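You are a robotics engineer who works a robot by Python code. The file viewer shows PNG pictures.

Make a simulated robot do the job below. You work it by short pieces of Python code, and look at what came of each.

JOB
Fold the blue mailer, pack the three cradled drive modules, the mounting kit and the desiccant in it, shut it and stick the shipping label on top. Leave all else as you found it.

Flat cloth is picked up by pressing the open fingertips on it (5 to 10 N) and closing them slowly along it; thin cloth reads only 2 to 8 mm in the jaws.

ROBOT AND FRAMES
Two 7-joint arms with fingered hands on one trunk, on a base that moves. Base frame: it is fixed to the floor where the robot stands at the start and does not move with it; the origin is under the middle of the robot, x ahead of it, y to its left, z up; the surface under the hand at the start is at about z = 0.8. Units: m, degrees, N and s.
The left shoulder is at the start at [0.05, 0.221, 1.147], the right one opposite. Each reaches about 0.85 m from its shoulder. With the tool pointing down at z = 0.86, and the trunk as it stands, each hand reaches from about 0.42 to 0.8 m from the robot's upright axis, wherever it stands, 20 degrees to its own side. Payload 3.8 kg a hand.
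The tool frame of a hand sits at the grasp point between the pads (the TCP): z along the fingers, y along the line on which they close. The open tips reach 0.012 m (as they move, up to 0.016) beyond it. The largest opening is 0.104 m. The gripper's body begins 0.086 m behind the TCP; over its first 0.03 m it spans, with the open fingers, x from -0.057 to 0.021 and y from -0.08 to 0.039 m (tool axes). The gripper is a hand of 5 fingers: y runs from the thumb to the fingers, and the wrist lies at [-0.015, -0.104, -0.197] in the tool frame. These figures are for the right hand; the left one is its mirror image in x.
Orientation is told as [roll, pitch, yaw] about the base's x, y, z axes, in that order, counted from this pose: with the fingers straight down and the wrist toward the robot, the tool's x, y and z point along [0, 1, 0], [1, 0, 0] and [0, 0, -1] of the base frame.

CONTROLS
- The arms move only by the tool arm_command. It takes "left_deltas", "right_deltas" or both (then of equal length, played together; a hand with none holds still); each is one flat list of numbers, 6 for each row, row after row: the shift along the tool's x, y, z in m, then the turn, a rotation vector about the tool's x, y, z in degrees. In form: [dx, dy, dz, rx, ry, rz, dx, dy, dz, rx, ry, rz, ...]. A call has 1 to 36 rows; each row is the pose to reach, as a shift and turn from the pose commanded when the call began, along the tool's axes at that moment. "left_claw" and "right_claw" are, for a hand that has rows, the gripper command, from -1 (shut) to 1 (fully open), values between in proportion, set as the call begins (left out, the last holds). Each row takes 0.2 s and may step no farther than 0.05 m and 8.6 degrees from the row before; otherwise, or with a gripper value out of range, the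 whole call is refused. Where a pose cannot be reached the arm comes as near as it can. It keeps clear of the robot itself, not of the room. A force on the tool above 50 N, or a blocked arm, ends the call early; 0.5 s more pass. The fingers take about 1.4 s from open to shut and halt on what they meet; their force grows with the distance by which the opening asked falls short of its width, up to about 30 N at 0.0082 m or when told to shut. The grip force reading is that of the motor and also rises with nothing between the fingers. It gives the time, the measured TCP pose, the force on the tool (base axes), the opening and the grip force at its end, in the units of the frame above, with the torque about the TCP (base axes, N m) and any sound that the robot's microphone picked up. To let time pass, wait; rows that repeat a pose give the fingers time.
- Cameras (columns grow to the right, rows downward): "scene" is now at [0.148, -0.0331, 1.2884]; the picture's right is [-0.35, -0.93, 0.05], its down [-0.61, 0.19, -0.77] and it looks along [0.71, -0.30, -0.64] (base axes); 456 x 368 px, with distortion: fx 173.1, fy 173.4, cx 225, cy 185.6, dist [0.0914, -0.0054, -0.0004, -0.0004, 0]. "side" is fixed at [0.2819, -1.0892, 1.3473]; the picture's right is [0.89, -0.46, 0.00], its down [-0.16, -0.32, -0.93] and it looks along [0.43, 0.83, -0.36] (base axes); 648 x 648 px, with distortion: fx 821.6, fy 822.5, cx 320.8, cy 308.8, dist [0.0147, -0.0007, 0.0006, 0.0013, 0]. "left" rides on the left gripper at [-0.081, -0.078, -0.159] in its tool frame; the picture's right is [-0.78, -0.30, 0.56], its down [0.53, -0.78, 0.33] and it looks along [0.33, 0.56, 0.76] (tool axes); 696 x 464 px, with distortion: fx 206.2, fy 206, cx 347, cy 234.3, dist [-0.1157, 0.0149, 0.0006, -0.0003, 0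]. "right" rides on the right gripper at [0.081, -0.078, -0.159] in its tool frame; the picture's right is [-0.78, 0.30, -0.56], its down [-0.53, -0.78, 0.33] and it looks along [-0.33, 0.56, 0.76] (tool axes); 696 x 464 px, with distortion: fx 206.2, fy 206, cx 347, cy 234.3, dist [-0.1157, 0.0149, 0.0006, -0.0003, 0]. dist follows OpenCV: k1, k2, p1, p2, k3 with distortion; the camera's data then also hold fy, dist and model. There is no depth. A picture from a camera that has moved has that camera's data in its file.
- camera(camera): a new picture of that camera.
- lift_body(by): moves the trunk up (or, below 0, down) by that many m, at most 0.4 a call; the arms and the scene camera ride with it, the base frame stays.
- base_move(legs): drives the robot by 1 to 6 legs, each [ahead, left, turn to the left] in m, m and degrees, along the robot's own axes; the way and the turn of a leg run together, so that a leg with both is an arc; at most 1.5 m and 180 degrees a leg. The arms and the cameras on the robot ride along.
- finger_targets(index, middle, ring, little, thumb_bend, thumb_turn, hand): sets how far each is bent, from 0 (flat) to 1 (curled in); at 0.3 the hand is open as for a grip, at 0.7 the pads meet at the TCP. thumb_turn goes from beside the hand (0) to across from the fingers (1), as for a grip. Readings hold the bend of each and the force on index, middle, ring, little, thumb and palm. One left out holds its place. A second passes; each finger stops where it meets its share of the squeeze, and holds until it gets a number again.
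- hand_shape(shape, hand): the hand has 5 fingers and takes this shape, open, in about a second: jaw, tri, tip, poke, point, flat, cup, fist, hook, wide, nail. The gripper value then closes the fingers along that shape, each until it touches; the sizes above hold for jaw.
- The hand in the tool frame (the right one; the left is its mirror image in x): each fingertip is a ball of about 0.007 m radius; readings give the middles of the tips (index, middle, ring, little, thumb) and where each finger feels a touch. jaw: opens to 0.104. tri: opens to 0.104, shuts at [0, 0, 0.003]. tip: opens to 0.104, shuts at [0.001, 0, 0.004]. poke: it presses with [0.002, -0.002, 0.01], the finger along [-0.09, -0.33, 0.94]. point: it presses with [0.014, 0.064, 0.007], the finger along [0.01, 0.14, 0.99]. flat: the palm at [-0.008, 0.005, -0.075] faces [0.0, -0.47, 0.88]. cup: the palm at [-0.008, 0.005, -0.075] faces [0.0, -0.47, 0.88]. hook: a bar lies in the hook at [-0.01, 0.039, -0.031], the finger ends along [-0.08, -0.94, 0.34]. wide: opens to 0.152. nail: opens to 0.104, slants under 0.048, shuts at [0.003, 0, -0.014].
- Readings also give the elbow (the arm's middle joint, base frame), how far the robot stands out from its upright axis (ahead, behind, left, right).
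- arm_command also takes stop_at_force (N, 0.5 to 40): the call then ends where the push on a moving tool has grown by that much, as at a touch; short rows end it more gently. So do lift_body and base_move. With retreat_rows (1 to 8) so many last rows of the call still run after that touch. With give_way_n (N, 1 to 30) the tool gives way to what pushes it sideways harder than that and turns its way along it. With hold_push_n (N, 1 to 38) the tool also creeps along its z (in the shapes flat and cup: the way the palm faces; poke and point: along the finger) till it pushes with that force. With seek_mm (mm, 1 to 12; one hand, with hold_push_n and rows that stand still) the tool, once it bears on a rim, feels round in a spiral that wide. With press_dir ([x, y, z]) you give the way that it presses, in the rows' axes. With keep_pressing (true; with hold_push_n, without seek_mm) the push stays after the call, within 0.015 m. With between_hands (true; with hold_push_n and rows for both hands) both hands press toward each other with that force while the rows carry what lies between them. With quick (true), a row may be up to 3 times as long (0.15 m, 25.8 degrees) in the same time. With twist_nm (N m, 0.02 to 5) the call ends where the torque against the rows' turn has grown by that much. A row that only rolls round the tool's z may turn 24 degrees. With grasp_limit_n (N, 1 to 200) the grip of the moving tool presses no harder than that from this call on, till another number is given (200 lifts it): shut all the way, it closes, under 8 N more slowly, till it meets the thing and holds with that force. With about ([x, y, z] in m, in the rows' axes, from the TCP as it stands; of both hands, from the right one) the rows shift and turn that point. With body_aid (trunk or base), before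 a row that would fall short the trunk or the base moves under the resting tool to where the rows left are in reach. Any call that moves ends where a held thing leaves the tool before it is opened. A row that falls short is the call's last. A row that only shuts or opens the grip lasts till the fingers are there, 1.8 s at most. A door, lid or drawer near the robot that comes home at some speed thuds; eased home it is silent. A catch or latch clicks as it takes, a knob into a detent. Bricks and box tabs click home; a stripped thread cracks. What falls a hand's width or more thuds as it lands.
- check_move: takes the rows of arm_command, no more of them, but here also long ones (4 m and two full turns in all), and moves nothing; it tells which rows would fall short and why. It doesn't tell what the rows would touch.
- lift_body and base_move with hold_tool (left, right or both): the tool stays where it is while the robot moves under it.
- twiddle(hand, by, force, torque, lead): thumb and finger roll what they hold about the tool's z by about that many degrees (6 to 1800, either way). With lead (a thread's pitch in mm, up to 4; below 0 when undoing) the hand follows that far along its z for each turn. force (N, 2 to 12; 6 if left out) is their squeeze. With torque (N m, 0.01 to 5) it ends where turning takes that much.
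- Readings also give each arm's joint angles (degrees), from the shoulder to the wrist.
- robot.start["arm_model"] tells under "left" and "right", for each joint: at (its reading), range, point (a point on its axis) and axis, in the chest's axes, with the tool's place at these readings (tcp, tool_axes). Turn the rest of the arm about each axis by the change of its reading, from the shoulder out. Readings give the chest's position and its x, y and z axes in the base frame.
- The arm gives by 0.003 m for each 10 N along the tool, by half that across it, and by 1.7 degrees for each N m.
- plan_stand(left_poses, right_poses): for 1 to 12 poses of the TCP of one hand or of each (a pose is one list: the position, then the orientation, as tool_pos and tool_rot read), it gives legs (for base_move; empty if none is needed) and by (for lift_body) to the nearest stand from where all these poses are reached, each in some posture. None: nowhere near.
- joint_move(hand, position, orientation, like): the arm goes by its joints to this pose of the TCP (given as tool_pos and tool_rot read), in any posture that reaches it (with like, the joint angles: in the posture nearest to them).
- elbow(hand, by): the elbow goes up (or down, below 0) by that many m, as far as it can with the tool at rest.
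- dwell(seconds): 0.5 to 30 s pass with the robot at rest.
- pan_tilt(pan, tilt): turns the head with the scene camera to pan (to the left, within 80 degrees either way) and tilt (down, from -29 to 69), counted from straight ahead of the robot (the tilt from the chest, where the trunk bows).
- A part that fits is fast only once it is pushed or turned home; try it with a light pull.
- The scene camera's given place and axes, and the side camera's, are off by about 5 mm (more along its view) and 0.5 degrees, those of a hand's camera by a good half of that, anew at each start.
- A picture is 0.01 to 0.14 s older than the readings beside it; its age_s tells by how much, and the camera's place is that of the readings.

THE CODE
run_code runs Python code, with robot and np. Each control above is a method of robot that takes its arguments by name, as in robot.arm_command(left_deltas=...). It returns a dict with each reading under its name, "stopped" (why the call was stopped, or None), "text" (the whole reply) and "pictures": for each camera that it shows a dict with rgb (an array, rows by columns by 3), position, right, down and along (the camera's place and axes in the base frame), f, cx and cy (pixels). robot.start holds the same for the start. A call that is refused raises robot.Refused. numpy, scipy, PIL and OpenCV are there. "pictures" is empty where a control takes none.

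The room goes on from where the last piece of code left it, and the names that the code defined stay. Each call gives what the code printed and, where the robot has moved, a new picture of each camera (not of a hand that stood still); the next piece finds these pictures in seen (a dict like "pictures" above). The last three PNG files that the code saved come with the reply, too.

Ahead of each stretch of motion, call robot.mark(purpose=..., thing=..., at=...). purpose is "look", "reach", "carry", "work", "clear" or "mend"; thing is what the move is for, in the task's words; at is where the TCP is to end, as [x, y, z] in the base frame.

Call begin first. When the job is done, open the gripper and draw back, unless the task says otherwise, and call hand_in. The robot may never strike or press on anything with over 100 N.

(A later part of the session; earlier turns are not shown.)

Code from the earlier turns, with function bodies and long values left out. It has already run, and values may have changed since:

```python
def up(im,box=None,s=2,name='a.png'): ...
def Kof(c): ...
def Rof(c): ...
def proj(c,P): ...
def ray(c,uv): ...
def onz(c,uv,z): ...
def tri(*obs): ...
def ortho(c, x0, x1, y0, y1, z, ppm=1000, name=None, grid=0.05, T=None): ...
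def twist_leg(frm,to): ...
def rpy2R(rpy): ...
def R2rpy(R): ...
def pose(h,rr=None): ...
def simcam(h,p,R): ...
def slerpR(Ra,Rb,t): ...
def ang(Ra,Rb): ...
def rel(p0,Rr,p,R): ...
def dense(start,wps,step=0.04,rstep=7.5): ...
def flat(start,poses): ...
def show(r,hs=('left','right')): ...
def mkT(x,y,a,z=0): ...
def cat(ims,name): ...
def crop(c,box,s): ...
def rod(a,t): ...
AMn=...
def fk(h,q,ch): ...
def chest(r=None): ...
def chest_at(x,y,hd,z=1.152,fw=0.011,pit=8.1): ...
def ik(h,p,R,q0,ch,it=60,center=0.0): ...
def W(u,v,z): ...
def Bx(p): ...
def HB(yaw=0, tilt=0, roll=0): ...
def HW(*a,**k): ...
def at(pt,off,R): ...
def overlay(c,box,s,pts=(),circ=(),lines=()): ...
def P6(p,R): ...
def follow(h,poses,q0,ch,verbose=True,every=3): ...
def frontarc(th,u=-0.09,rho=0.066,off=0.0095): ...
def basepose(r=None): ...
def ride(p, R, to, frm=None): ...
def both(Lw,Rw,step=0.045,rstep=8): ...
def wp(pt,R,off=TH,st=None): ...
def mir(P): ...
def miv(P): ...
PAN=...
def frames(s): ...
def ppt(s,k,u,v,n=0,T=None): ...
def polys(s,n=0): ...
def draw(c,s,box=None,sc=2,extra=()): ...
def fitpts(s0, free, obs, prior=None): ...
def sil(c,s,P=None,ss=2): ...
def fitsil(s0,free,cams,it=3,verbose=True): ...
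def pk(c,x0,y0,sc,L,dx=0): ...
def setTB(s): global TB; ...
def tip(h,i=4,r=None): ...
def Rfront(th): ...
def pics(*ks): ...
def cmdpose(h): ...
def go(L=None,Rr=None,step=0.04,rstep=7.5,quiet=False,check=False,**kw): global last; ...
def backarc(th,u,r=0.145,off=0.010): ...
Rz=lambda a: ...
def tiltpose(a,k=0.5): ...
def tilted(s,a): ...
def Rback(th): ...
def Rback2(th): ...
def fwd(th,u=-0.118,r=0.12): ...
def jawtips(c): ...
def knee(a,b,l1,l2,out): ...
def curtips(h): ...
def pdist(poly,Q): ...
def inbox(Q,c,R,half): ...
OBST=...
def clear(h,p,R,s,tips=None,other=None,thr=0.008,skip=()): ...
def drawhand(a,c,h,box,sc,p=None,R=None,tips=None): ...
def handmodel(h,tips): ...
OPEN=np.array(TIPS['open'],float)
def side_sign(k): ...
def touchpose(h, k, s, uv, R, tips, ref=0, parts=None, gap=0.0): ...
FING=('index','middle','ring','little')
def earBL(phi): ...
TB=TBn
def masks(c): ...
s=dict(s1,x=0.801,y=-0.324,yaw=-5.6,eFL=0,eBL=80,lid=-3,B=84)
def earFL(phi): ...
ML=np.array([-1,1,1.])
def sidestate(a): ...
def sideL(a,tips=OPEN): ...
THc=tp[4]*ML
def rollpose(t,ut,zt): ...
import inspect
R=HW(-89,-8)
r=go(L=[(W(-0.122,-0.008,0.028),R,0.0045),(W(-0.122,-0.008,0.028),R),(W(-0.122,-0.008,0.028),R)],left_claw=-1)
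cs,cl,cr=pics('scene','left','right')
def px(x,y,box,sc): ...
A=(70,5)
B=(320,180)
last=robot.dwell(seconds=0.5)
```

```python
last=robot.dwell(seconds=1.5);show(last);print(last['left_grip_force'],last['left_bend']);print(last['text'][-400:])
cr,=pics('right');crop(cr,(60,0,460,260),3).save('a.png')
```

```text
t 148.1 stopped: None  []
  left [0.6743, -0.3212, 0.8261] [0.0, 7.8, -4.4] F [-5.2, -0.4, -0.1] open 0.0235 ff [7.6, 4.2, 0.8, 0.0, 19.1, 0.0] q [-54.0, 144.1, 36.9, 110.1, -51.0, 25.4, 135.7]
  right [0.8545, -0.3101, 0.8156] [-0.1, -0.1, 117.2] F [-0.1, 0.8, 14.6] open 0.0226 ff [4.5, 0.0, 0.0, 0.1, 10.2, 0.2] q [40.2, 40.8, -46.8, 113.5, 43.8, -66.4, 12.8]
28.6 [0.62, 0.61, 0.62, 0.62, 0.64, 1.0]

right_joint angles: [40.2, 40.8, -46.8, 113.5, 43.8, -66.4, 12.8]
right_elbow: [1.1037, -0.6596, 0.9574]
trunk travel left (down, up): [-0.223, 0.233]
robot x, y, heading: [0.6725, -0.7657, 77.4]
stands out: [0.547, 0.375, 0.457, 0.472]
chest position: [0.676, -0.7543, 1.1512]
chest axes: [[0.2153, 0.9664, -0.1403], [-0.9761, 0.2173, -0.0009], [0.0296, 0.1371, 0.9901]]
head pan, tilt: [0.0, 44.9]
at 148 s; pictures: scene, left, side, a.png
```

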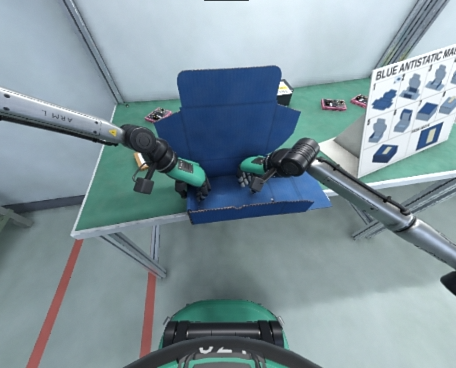

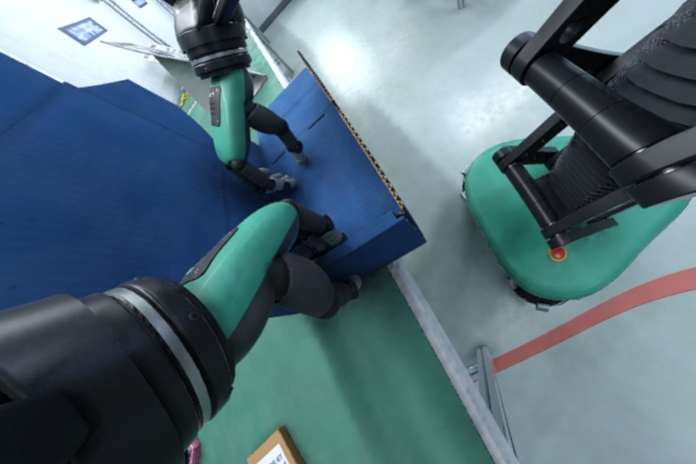

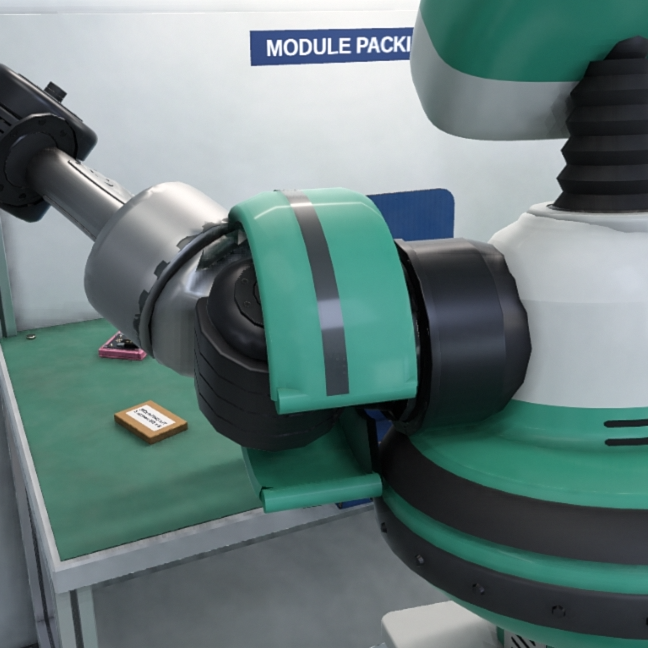

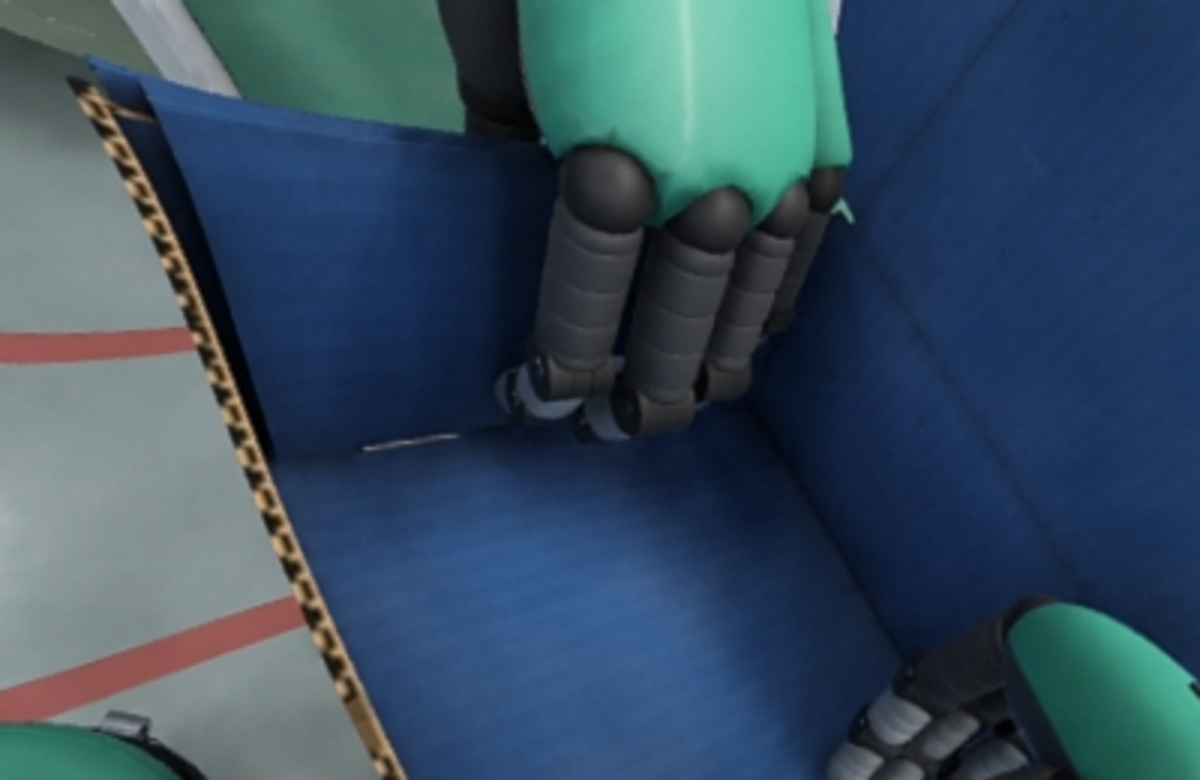

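```python
for q in [(272,460),(365,450),(458,436),(750,398)]:
    print(np.round(Bx(onz(cr,px(*q,(60,0),3),0.804)),4))
p,R=cmdpose('left');print(np.round(Bx(p),4))
d=TB[:3,0]*-0.008
robot.mark(purpose='work',thing='blue mailer: left inner panel tabs',at=[float(x) for x in p+d])
r=go(L=[(p+d,R,0.002),(p+d,R),(p+d,R)])
print([l for l in r['text'].split('\n') if 'left' in l or 'sound' in l or 'click' in l or 'heard' in l]);show(r,['right'])
cr,=pics('right');crop(cr,(60,0,460,260),3).save('a.png')
```

```text
[-0.1067 -0.08    0.004 ]
[-0.1051 -0.0574  0.004 ]
[-0.1055 -0.0317  0.004 ]
[-0.11    0.0833  0.004 ]
[-0.1242 -0.0086  0.0262]
t 149.6 stopped: None  []
  left [0.6702, -0.3213, 0.8278] [0.0, 7.6, -4.6] F [4.1, -0.2, 0.1] open 0.0131 ff [13.0, 7.6, 3.5, 1.0, 21.1, 0.0] q [-53.8, 142.7, 36.7, 110.6, -51.0, 25.7, 134.5]
['left_tool_pos: [0.6702, -0.3213, 0.8278]', 'left_tool_rot: [0.0, 7.6, -4.6]', 'left_contact_force: [4.1, -0.2, 0.1]', 'left_mean force: [4.17, 0.02, 0.62]', 'left_ft_torque: [0.0, -0.08, -0.11]', 'left_opening: 0.0131', 'left_grip_force: 30.0', 'left_shape: jaw', 'left_bend: [0.65, 0.65, 0.65, 0.67, 0.68, 1.0]', 'left_finger forces: [13.0, 7.6, 3.5, 1.0, 21.1, 0.0]', 'left_fingertips: [[-0.0059, 0.014, 0.002], [0.0111, 0.0146, 0.0026], [0.0275, 0.0146, -0.0004], [0.0427, 0.0137, -0.0114], [-0.0008, -0.0041, -0.0001]]', 'left_touch: [[-0.0065, 0.0103, 0.004], [0.011, 0.01, 0.0044], [0.0282, 0.0103, 0.0008], [0.0422, 0.0091, -0.012], [-0.0012, -0.0002, -0.0005]]', 'left_joint angles: [-53.8, 142.7, 36.7, 110.6, -51.0, 25.7, 134.5]', 'left_elbow: [0.3596, -0.4131, 1.2403]', "left joints allow a turn about the tool's z of: [40.0, -10.0]", 'trunk travel left (down, up): [-0.223, 0.233]', 'heard: click, click, click, click']
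t 149.6 stopped: None  []
  right [0.8554, -0.3117, 0.8174] [0.0, -0.2, 117.3] F [0.7, -0.6, 15.9] open 0.0192 ff [3.5, 0.0, 0.0, 0.1, 11.6, 0.1] q [40.2, 40.9, -46.7, 113.6, 44.1, -66.3, 12.5]
at 150 s; pictures: scene, left, side, a.png
```

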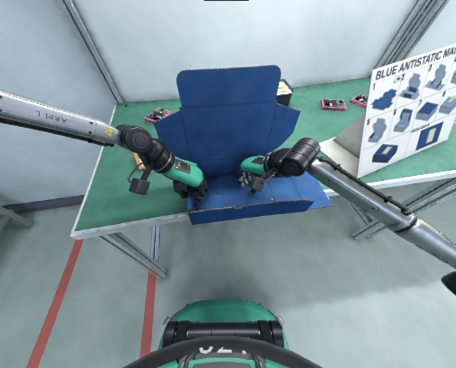

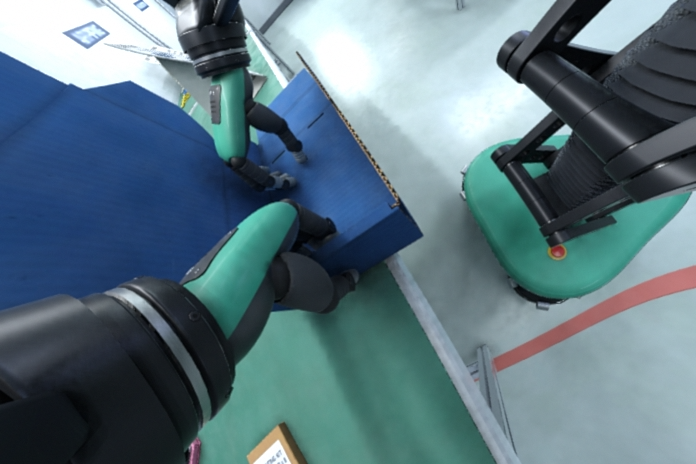

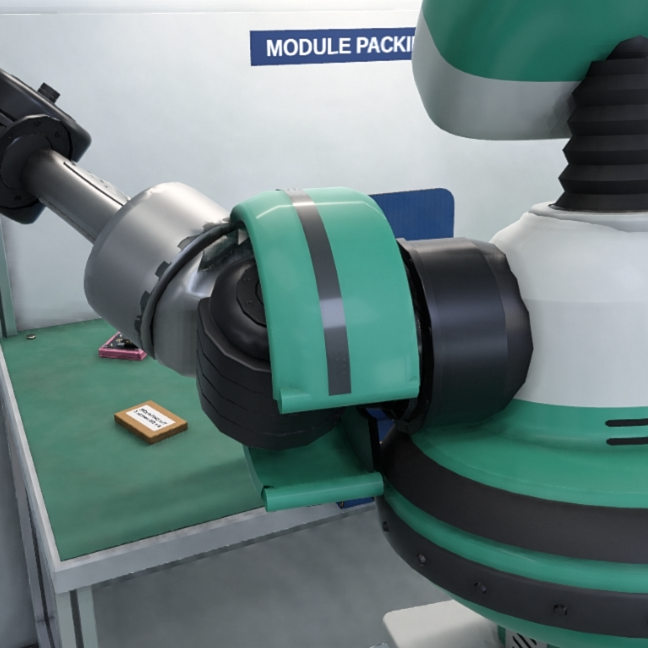

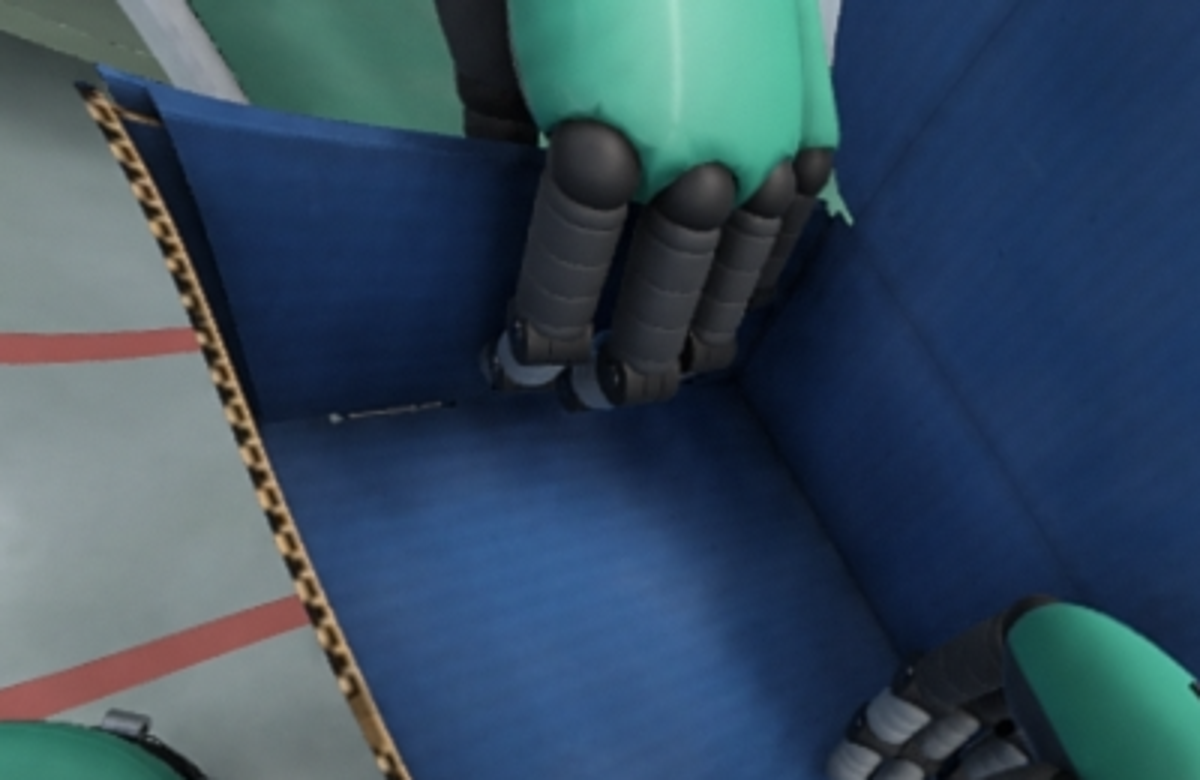

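```python
import linecache
fnm=earBL.__code__.co_filename;print(fnm, sideL.__code__.co_filename, rollpose.__code__.co_filename)
import re
mine=[k for k in linecache.cache if re.sub(r'\d+','',k)==re.sub(r'\d+','',fnm)]
print(len(mine),mine[-30:])
```

```text
code51 code65 code67
82 ['code52', 'code53', 'code54', 'code55', 'code56', 'code57', 'code58', 'code59', 'code60', 'code61', 'code62', 'code63', 'code64', 'code65', 'code66', 'code67', 'code68', 'code69', 'code70', 'code71', 'code72', 'code73', 'code74', 'code75', 'code76', 'code77', 'code78', 'code79', 'code80', 'code81']
at 150 s; pictures: none, as the robot has not moved
```

```python
s.update(eFL=90,eBL=90,sL=90,pL=90,iL=90)
cs,cl,cr=pics('scene','left','right')
s2=fitsil(s,['x','y','yaw','B','lid','F'],[cs,cl,cr])
draw(cs,s2,(130,50,350,240),5).save('a.png');draw(cl,s2).save('b.png');draw(cr,s2).save('c.png')
```

```text
{'x': 0.801, 'y': -0.3211, 'yaw': -4.9, 'B': 84.0, 'lid': 3.0, 'F': 87.8} 30.54
at 150 s; pictures: a.png, b.png, c.png
```

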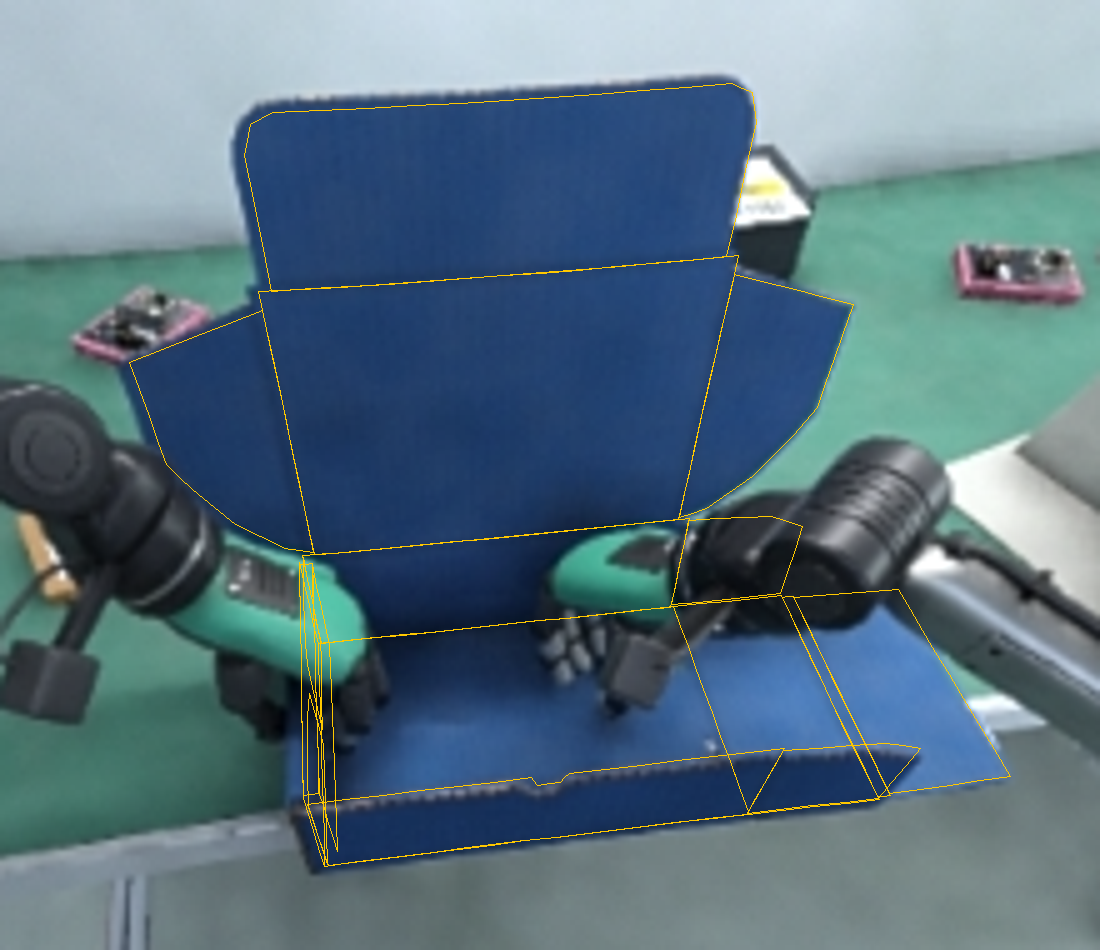

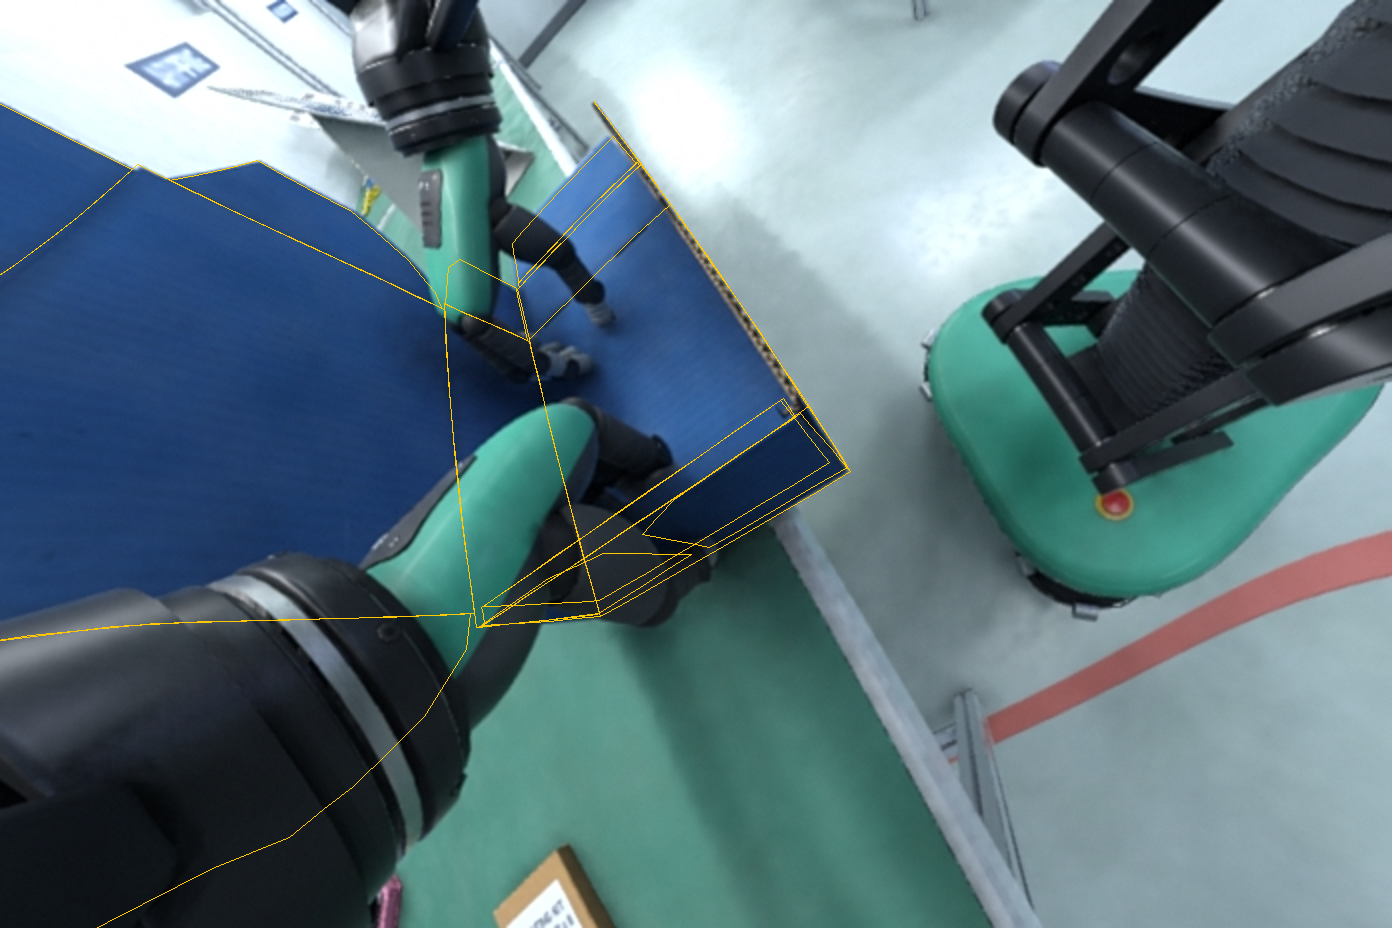

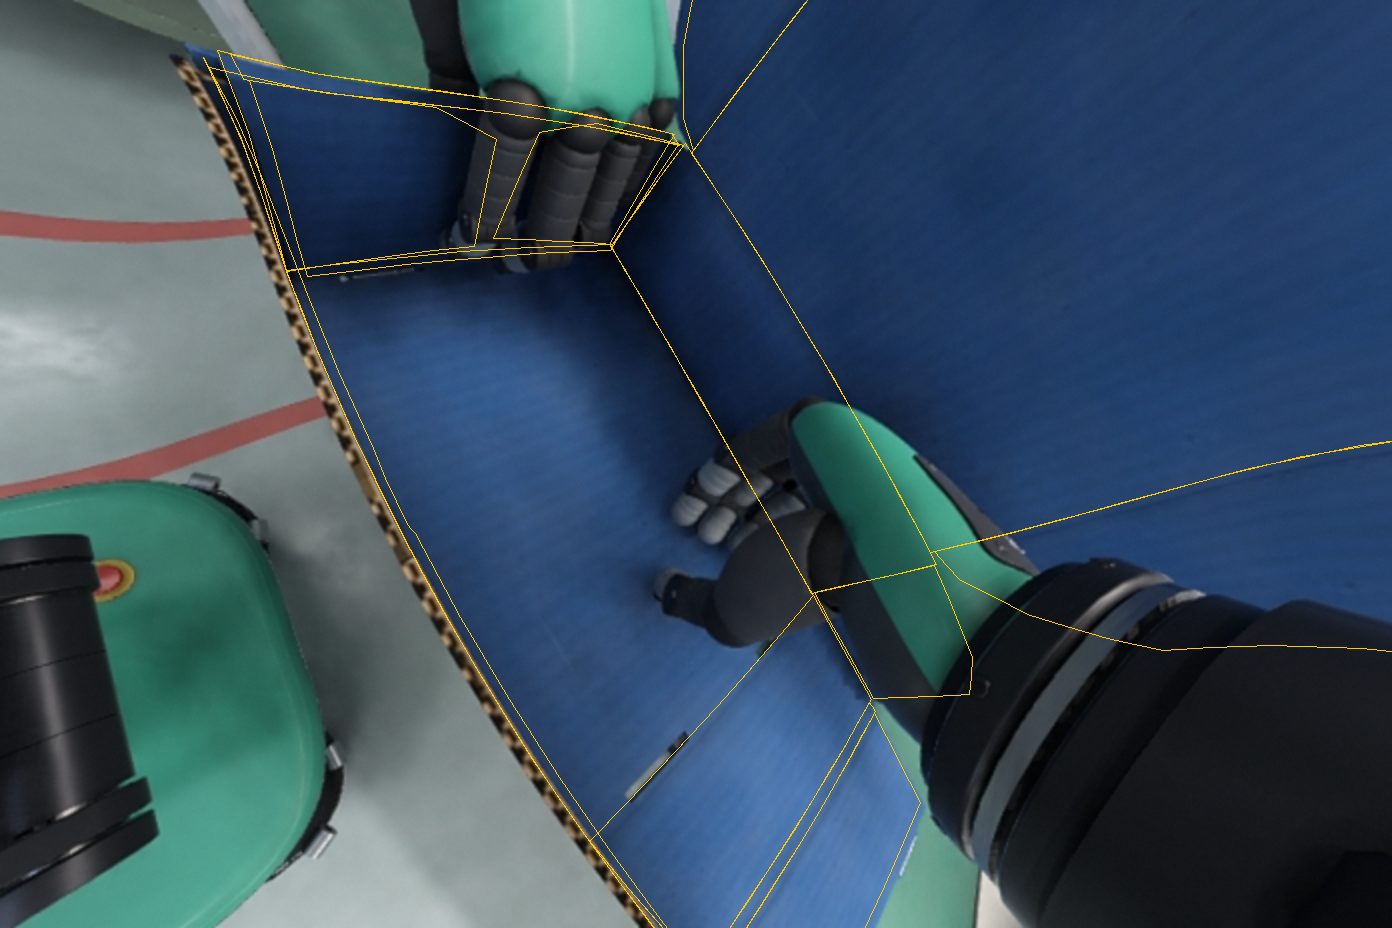

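```python
s.update(x=0.8005,y=-0.3225,yaw=-5.1,B=86,lid=-1,F=88);setTB(s)
s_old=dict(s);TBo=TB.copy()
Mx=np.diag([-1.,1,1])
def mir(w):
    p,R=w[0],w[1];Q=TB[:3,:3];b=Bx(p)
    return (W(-b[0],b[1],b[2]),Q@Mx@Q.T@R@Mx)+tuple(w[2:])
import sys
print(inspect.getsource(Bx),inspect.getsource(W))
def armclear(h,pts):
    # forearm / wrist / upper arm to card
    o=[]
    for nm,a,b,r in (('upper',pts[1],pts[3],0.055),('fore',pts[3],pts[5],0.045),('wrist',pts[5],pts[5],0.075)):
        Q=a+(b-a)*np.linspace(0,1,12)[:,None]
        o.append((nm,round(float((inbox(Q,*OBST['card'])-r).min()),3),round(float((inbox(Q,*OBST['table'])-r).min()),3)))
    return o
s=dict(s_old,x=0.64,y=-0.317);setTB(s)
def sm(**k): return dict(s,**k)
sL0=dict(sL=0,pL=0,iL=0)
def earBR(phi):
    R=HW(84-max(0,phi-40)*0.36,0)
    return touchpose('right','eBR',dict(s,eBR=phi),(0.125+0.064+0.004*min(1,phi/90),0.084+0.04),R,OPEN,0,FING)
def earFR(phi):
    R=HW(58,42)
    return touchpose('right','eFR',dict(s,eFR=phi),(0.125+0.063,-0.084-0.026),R,OPEN,4,('thumb',))
def sideRs(a): return {k[0]+'R':v for k,v in sidestate(a).items()}
def sideR(a,tips=OPEN):
    yaw=-np.interp(a,[-15,14,30,60,112,150],[-10,-10,-20,-48,-80,-88]);tl=np.interp(a,[-15,15,60,112,150,180],[70,70,60,46,38,30])
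    v=np.interp(a,[-15,12,22,40,112,170],[-0.064,-0.064,-0.055,-0.045,-0.018,-0.008]);u=np.interp(a,[0,60],[0.252,0.268])
    return touchpose('right','iR',dict(s,eFR=90,eBR=90,**sideRs(a)),(u,v),HW(yaw,tl),tips,1,FING)
THr=OPEN[4];MDr=OPEN[1];IXr=OPEN[0]
def rollR(t,ut,zt): return wp(W(ut,-0.016,zt),HW(88,t),THc*ML)
seq=[wp(W(0.235,0.105,0.045),HW(84),IXr)]+[earBR(x) for x in (-12,20,60,100,123,88)]
seq+=[wp(W(0.275,-0.07,0.032),HW(70,22),THr),wp(W(0.25,-0.118,0.03),HW(58,42),THr)]+[earFR(x) for x in (-14,22,68,129,70)]+[wp(W(0.22,-0.075,0.03),HW(52,46),THr)]
seq+=[wp(W(0.23,-0.095,0.07),HW(35,56),MDr),wp(W(0.25,-0.11,0.012),HW(10,70),MDr),wp(W(0.252,-0.097,-0.026),HW(10,70),MDr)]+[sideR(a) for a in (-3,14,33,58,84,112,140)]
seq+=[rollR(*a) for a in [(34,0.142,0.072),(15,0.139,0.057),(3,0.139,0.05),(-8,0.139,0.03)]]
q=last['right_joint angles'];prev=pose('right')
for w in seq:
    q,e,o=follow('right',dense(prev,[w]),q,chest(),False);prev=w
    print(Bx(w[0]),q.round(),round(e,3),armclear('right',o[-1][1]))
print(AMn['right']['rg'])
TB=TBo
```

```text
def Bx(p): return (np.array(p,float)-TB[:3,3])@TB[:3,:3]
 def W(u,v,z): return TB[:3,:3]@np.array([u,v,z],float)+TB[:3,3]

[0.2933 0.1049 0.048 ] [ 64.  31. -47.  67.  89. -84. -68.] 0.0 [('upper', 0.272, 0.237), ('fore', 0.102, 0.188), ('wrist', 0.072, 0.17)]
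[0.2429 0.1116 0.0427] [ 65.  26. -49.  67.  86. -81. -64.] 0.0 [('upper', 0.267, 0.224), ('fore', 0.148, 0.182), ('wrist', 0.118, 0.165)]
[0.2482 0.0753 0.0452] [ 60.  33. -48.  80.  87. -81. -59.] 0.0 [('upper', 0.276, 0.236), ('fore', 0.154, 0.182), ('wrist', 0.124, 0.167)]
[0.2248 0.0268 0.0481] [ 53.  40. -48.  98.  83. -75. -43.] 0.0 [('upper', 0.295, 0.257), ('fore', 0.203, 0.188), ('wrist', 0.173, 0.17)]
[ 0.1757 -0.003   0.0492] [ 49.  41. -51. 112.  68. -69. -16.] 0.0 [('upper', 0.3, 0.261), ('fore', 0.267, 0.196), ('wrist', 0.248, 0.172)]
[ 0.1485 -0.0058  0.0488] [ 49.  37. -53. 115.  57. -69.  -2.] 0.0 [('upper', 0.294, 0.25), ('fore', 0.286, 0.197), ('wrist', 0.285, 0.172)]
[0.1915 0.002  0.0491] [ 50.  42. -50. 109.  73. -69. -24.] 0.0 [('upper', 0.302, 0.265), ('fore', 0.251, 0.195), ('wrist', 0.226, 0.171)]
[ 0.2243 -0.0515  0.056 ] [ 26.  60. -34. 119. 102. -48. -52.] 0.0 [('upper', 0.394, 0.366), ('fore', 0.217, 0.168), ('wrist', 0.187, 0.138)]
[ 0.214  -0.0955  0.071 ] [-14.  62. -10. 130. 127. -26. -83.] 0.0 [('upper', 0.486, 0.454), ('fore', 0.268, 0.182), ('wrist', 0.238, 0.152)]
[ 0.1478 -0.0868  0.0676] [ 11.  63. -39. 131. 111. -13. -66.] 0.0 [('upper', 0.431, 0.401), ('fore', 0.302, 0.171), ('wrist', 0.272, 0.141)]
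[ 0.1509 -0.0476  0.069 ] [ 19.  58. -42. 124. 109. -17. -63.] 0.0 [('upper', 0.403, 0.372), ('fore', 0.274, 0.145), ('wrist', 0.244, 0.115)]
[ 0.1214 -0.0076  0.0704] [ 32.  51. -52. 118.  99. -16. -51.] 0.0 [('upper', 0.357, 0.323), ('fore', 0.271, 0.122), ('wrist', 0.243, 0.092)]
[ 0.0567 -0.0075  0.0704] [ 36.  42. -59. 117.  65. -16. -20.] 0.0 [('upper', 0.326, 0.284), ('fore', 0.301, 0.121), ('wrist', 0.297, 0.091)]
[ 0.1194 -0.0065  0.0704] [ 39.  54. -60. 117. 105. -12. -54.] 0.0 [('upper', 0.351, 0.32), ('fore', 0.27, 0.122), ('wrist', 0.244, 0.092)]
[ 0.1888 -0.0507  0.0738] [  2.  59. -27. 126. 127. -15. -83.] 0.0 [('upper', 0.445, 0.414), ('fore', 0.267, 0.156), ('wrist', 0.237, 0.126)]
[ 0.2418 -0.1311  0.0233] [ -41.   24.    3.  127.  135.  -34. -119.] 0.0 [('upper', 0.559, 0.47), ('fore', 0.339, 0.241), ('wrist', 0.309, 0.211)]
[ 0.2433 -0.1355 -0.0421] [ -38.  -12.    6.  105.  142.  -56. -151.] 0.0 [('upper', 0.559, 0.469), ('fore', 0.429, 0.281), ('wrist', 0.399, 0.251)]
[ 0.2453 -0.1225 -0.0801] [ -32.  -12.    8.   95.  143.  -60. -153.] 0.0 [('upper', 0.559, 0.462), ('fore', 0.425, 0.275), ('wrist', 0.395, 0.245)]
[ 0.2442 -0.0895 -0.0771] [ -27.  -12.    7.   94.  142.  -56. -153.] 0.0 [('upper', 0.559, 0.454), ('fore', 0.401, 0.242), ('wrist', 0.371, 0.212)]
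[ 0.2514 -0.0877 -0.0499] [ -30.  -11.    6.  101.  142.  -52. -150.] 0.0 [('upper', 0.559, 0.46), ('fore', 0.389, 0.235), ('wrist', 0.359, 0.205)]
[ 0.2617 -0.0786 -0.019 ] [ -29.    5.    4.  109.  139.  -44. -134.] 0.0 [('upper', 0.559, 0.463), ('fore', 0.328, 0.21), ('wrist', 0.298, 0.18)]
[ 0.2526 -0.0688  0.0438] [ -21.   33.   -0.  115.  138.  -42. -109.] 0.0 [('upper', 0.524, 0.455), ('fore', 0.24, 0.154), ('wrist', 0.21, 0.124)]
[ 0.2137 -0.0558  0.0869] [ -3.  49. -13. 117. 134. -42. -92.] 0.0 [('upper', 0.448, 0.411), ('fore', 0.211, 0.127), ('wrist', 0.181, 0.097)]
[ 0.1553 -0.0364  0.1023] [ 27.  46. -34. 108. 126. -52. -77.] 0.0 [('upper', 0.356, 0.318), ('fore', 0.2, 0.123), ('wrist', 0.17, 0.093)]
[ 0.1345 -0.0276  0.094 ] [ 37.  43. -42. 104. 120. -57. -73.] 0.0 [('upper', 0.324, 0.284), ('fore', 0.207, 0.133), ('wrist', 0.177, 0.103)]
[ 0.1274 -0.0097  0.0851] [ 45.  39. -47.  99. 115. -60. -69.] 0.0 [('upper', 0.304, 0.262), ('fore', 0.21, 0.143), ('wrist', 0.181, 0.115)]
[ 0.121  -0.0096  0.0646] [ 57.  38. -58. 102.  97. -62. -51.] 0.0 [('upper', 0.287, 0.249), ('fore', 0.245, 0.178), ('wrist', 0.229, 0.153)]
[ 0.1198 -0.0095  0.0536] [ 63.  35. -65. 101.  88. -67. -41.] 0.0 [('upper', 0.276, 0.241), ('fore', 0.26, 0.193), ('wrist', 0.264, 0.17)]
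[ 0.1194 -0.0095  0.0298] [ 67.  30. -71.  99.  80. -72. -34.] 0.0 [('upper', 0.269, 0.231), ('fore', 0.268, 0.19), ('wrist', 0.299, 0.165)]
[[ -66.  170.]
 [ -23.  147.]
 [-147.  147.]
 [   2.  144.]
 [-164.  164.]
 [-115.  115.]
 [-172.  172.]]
at 150 s; pictures: none, as the robot has not moved
```

```python
def chk(h,wps):
    return robot.check_move(**{h+'_deltas':flat(cmdpose(h),[(w[0],w[1]) for w in wps])})['text']
print(chk('right',seq))
TBn=mkT(s['x'],s['y'],s['yaw'],0.8);TB=TBo
pl,Rl=cmdpose('left');bl=Bx(pl);print(bl)
TB=TBn
wl=[(W(*bl),Rl),(W(-0.124,-0.008,0.07),HW(-88,0)),(W(-0.12,-0.008,0.11),HW(-80,14)),(W(-0.075,0.0,0.11),HW(-55,14)),(W(-0.055,0.015,0.05),HW(-38,3)),(W(-0.055,0.018,0.017),HW(-36))]
print(chk('left',wl))
q,e,o=follow('left',dense((pl,Rl),wl),last['left_joint angles'],chest(),True,2)
for p,R in dense(wl[0],wl[1:]): print(Bx(p),clear('left',p,R,s,jawtips(-0.45),other=(*seq[0],OPEN)))
TB=TBo
```

```text
right hand would fall short: row 17, 18, 19, 20 (row 17: the arm would meet the robot's body; short by 0.003 m and 1.0 degrees; another posture of the arm reaches the last pose; with body_aid the robot looks for a place from which the rows are in reach)
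right fingertips at the last pose, as now bent (base frame): [[0.739, -0.342, 0.817], [0.743, -0.325, 0.818], [0.744, -0.309, 0.82], [0.742, -0.293, 0.833], [0.776, -0.341, 0.824]]
[-0.1305 -0.0104  0.0277]
every row is in reach
left fingertips at the last pose, as now bent (base frame): [[0.6, -0.287, 0.815], [0.588, -0.275, 0.815], [0.575, -0.264, 0.818], [0.563, -0.255, 0.83], [0.585, -0.298, 0.818]]
    0 [-51. 138.  33. 112. -48.  27. 128.] e 0.0 0.0 dq 6 elb [-0.29 -0.13  0.44] wr [-0.08  0.01  0.24]
    2 [-46. 127.  27. 114. -50.  32. 120.] e 0.0 0.0 dq 6 elb [-0.34 -0.17  0.43] wr [-0.14  0.01  0.24]
    4 [-40. 115.  21. 114. -53.  40. 113.] e 0.0 0.0 dq 6 elb [-0.38 -0.21  0.41] wr [-0.21  0.    0.24]
    6 [-34. 107.  23. 114. -49.  46. 110.] e 0.0 0.0 dq 4 elb [-0.4  -0.24  0.4 ] wr [-0.23  0.    0.27]
    8 [-28.  95.  22. 116. -49.  49. 112.] e 0.0 0.0 dq 6 elb [-0.42 -0.28  0.36] wr [-0.26 -0.01  0.27]
    10 [-26.  85.  24. 121. -59.  47. 124.] e 0.0 0.0 dq 11 elb [-0.43 -0.31  0.32] wr [-0.26 -0.03  0.28]
    12 [-30.  84.  27. 129. -78.  37. 149.] e 0.0 0.0 dq 14 elb [-0.43 -0.32  0.31] wr [-0.22 -0.06  0.28]
    14 [-60.  91.  52. 130. -94.  29. 170.] e 0.008 5.8 dq 28 elb [-0.42 -0.29  0.34] wr [-0.2  -0.06  0.26]
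    15 [-64.  96.  53. 127. -95.  28. 170.] e 0.018 12.7 dq 4 elb [-0.42 -0.27  0.35] wr [-0.19 -0.05  0.25]
    16 [-64. 101.  51. 123. -94.  27. 170.] e 0.028 19.3 dq 5 elb [-0.41 -0.25  0.35] wr [-0.19 -0.03  0.24]
    17 [-38. 145.   9. 126.   2. -18. 122.] e 0.0 0.0 dq 96 elb [-0.28 -0.15  0.49] wr [-0.13 -0.06  0.21]
[-0.1273 -0.0092  0.0488] [('iL', 'middle', 4)]
[-0.124 -0.008  0.07 ] [('iL', 'middle', 7)]
[-0.1227 -0.008   0.0833] [('sL', 'thumb', 8), ('pL', 'thumb', 8)]
[-0.1213 -0.008   0.0967] []
[-0.12  -0.008  0.11 ] []
[-0.1088 -0.006   0.11  ] []
[-0.0975 -0.004   0.11  ] []
[-0.0862 -0.002   0.11  ] []
[-0.075 -0.     0.11 ] []
[-0.0683  0.005   0.09  ] []
[-0.0617  0.01    0.07  ] []
[-0.055  0.015  0.05 ] []
[-0.055  0.018  0.017] [('base', 'middle', 3), ('B', 'littleP', 5), ('table', 'middle', 6)]
at 150 s; pictures: scene, side
```

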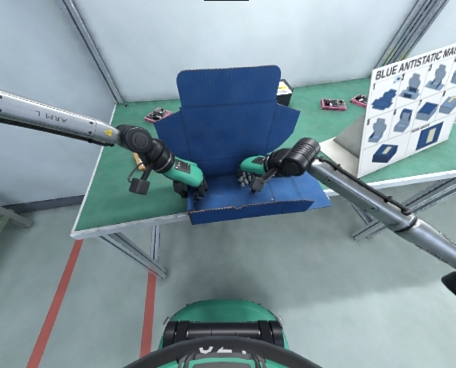

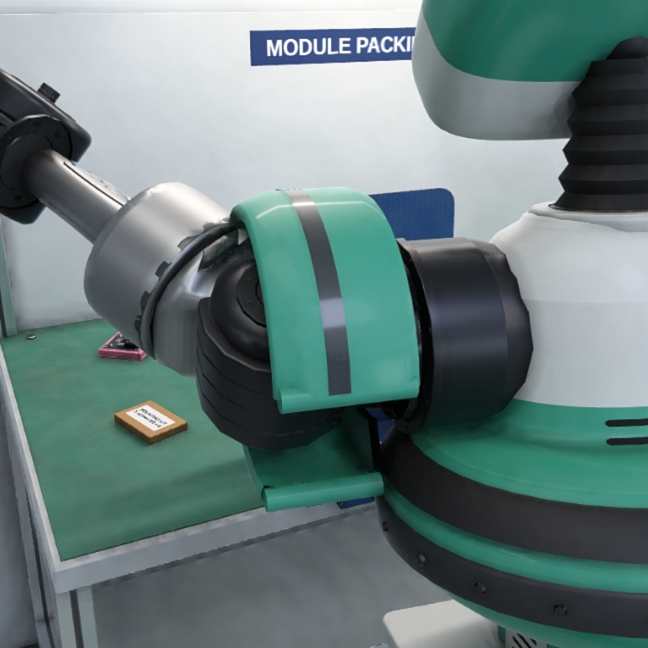

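```python
for xn in (0.64,0.665):
  s=dict(s_old,x=xn,y=-0.3225+(0.8005-xn)*0.0332);setTB(s)
  for yw,tl in ((10,70),(16,68),(22,66),(16,62)):
    R0=HW(yw,tl)
    sq=seq[:0]+[wp(W(0.235,0.105,0.045),HW(84),IXr),earBR(60),wp(W(0.25,-0.118,0.03),HW(58,42),THr),earFR(129),wp(W(0.22,-0.075,0.03),HW(52,46),THr),wp(W(0.23,-0.095,0.07),HW(35,56),MDr),wp(W(0.25,-0.105,0.012),R0,MDr),wp(W(0.252,-0.097,-0.022),R0,MDr),wp(W(0.252,-0.066,-0.022),R0,MDr),sideR(33),sideR(112)]
    print(xn,yw,tl,chk('right',sq).split('\n')[0][:150],clear('right',*sq[8],dict(s,eFR=88,eBR=88),OPEN))
s=dict(s_old,x=0.665,y=-0.318);setTB(s)
wl=[(W(*bl),Rl),(W(-0.124,-0.008,0.07),HW(-88,-4)),(W(-0.12,-0.008,0.108),HW(-84,2)),(W(-0.07,0.004,0.108),HW(-72,4)),(W(-0.052,0.012,0.05),HW(-68,0)),(W(-0.052,0.012,0.017),HW(-68))]
print(chk('left',wl))
q,e,o=follow('left',dense((pl,Rl),wl),last['left_joint angles'],chest(),True,2)
for p,R in dense(wl[0],wl[1:]): print(Bx(p),clear('left',p,R,s,jawtips(-0.45),other=(*earBR(0),OPEN)))
for w in [earBR(123),earFR(129),sideR(140),rollR(15,0.139,0.057),rollR(-8,0.139,0.03)]:
    print(clear('right',*w[:2],s,OPEN,other=(*wl[-1],jawtips(-0.45)),skip=tuple(PAN)))
TB=TBo
```

```text
0.64 10 70 right hand would fall short: row 2, 3, 4, 5, 6, 7, 8, 9, 10, 11 (row 2: joint 2, 6 at its end (1 is at the shoulder); short by 0.026 m and 2.0 degrees [('iR', 'middle', 6)]
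0.64 16 68 right hand would fall short: row 2, 3, 4, 5, 6, 7, 8, 9, 10, 11 (row 2: joint 2, 6 at its end (1 is at the shoulder); short by 0.02 m and 1.0 degrees; [('iR', 'middle', 5)]
0.64 22 66 right hand would fall short: row 2, 3, 4, 5, 6, 7, 8, 9, 10, 11 (row 2: joint 2, 6 at its end (1 is at the shoulder); short by 0.016 m and 1.0 degrees [('iR', 'middle', 3)]
0.64 16 62 right hand would fall short: row 3, 4, 5, 6, 7, 8, 9, 10, 11 (row 3: the arm would meet the other arm; short by 0.099 m and 39.0 degrees; the last pos [('iR', 'middle', 2)]
0.665 10 70 right hand would fall short: row 2, 3, 4, 5, 6, 7, 8, 9, 10, 11 (row 2: joint 2, 6 at its end (1 is at the shoulder); short by 0.003 m and 0.0 degrees [('iR', 'middle', 6)]
0.665 16 68 right hand would fall short: row 3, 4, 5, 6, 7, 8, 9, 10, 11 (row 3: the arm would meet the other arm; short by 0.102 m and 40.0 degrees; the last pos [('iR', 'middle', 5)]
0.665 22 66 right hand would fall short: row 3, 4, 5, 6, 7, 8, 9, 10, 11 (row 3: the arm would meet the other arm; short by 0.107 m and 43.0 degrees; the last pos [('iR', 'middle', 3)]
0.665 16 62 right hand would fall short: row 3, 4, 5, 6, 7, 8, 9, 10, 11 (row 3: the arm would meet the other arm; short by 0.105 m and 41.0 degrees; the last pos [('iR', 'middle', 2)]
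left hand would fall short: row 1, 2, 3, 4, 5, 6 (row 1: joint 1, 2 at its end (1 is at the shoulder); short by 0.117 m and 97.0 degrees; no clear posture reaches the last pose from here; it does with the base 0.1 m ahead and 0.0 to the left and the trunk moved by -0.15; with body_aid the robot looks for a place from which the rows are in reach)
left fingertips at the last pose, as now bent (base frame): [[0.662, -0.285, 0.801], [0.667, -0.283, 0.785], [0.675, -0.28, 0.77], [0.691, -0.276, 0.76], [0.664, -0.266, 0.8]]
    0 [-51. 138.  32. 113. -48.  27. 128.] e 0.0 0.0 dq 6 elb [-0.32 -0.14  0.44] wr [-0.11  0.01  0.24]
    2 [-46. 126.  27. 114. -50.  33. 120.] e 0.0 0.0 dq 6 elb [-0.37 -0.17  0.43] wr [-0.17  0.01  0.24]
    4 [-39. 117.  24. 115. -50.  39. 116.] e 0.0 0.0 dq 3 elb [-0.4  -0.21  0.42] wr [-0.21  0.    0.26]
    6 [-29. 108.  23. 118. -48.  44. 119.] e 0.0 0.0 dq 8 elb [-0.42 -0.25  0.41] wr [-0.23 -0.    0.3 ]
    8 [-30. 118.  22. 123. -50.  26. 137.] e 0.0 0.0 dq 9 elb [-0.4  -0.22  0.44] wr [-0.19 -0.02  0.3 ]
    10 [-40. 132.  21. 119. -51.  13. 144.] e 0.0 0.0 dq 7 elb [-0.35 -0.17  0.46] wr [-0.15 -0.01  0.25]
    11 [-46. 133.  22. 117. -52.   9. 143.] e 0.0 0.0 dq 7 elb [-0.34 -0.15  0.44] wr [-0.15 -0.01  0.21]
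[-0.1273 -0.0092  0.0488] [('iL', 'middle', 4)]
[-0.124 -0.008  0.07 ] [('iL', 'middle', 7)]
[-0.12  -0.008  0.108] []
[-0.095 -0.002  0.108] []
[-0.07   0.004  0.108] []
[-0.061  0.008  0.079] []
[-0.052  0.012  0.05 ] []
[-0.052  0.012  0.017] [('base', 'middle', 3), ('table', 'middle', 6)]
[]
[('other:palm', 'index', 22)]
[]
[]
[]
at 150 s; pictures: scene, side
```

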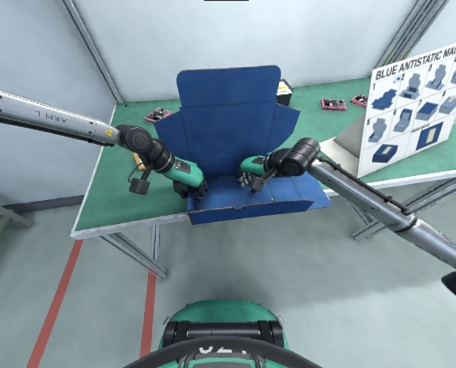

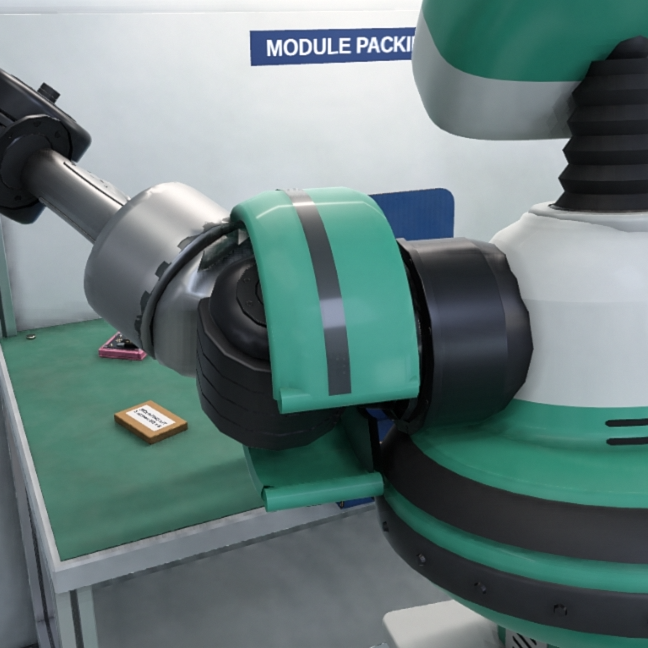

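```python
TB=mkT(s['x'],s['y'],s['yaw'],0.8)
print(np.round(cmdpose('left')[0],4),np.round(wl[0][0],4),np.round(flat(cmdpose('left'),[wl[0]]),3))
print(chk('left',wl[:1]))
print(chk('left',dense(cmdpose('left'),wl)))
print(chk('left',wl))
TB=TBo
```

```text
[ 0.6696 -0.3212  0.8277] [ 0.5341 -0.3168  0.8277] [  0.133  -0.007   0.025  44.556 -53.955  89.796]
left hand would fall short: row 1 (row 1: joint 1, 2 at its end (1 is at the shoulder); short by 0.117 m and 97.0 degrees; no clear posture reaches the last pose from here; it does with the base 0.3 m ahead and 0.0 to the left; with body_aid the robot looks for a place from which the rows are in reach)
left fingertips at the last pose, as now bent (base frame): [[0.663, -0.2, 0.812], [0.668, -0.204, 0.796], [0.676, -0.208, 0.781], [0.693, -0.211, 0.772], [0.67, -0.184, 0.805]]
left hand would fall short: row 3, 4, 5, 6, 7, 8, 9, 10, 11, 12, 13, 14, 15, 16, 17, 18, 19, 20, 21, 22, 23, 24 (row 3: joint 1, 2 at its end (1 is at the shoulder); short by 0.006 m and 5.0 degrees; no clear posture reaches the last pose from here; it does with the base 0.1 m ahead and 0.0 to the left and the trunk moved by -0.15; with body_aid the robot looks for a place from which the rows are in reach)
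left fingertips at the last pose, as now bent (base frame): [[0.662, -0.285, 0.801], [0.667, -0.283, 0.785], [0.675, -0.28, 0.77], [0.691, -0.276, 0.76], [0.664, -0.266, 0.8]]
left hand would fall short: row 1, 2, 3, 4, 5, 6 (row 1: joint 1, 2 at its end (1 is at the shoulder); short by 0.117 m and 97.0 degrees; no clear posture reaches the last pose from here; it does with the base 0.1 m ahead and 0.0 to the left and the trunk moved by -0.15; with body_aid the robot looks for a place from which the rows are in reach)
left fingertips at the last pose, as now bent (base frame): [[0.662, -0.285, 0.801], [0.667, -0.283, 0.785], [0.675, -0.28, 0.77], [0.691, -0.276, 0.76], [0.664, -0.266, 0.8]]
at 150 s; pictures: scene, side
```

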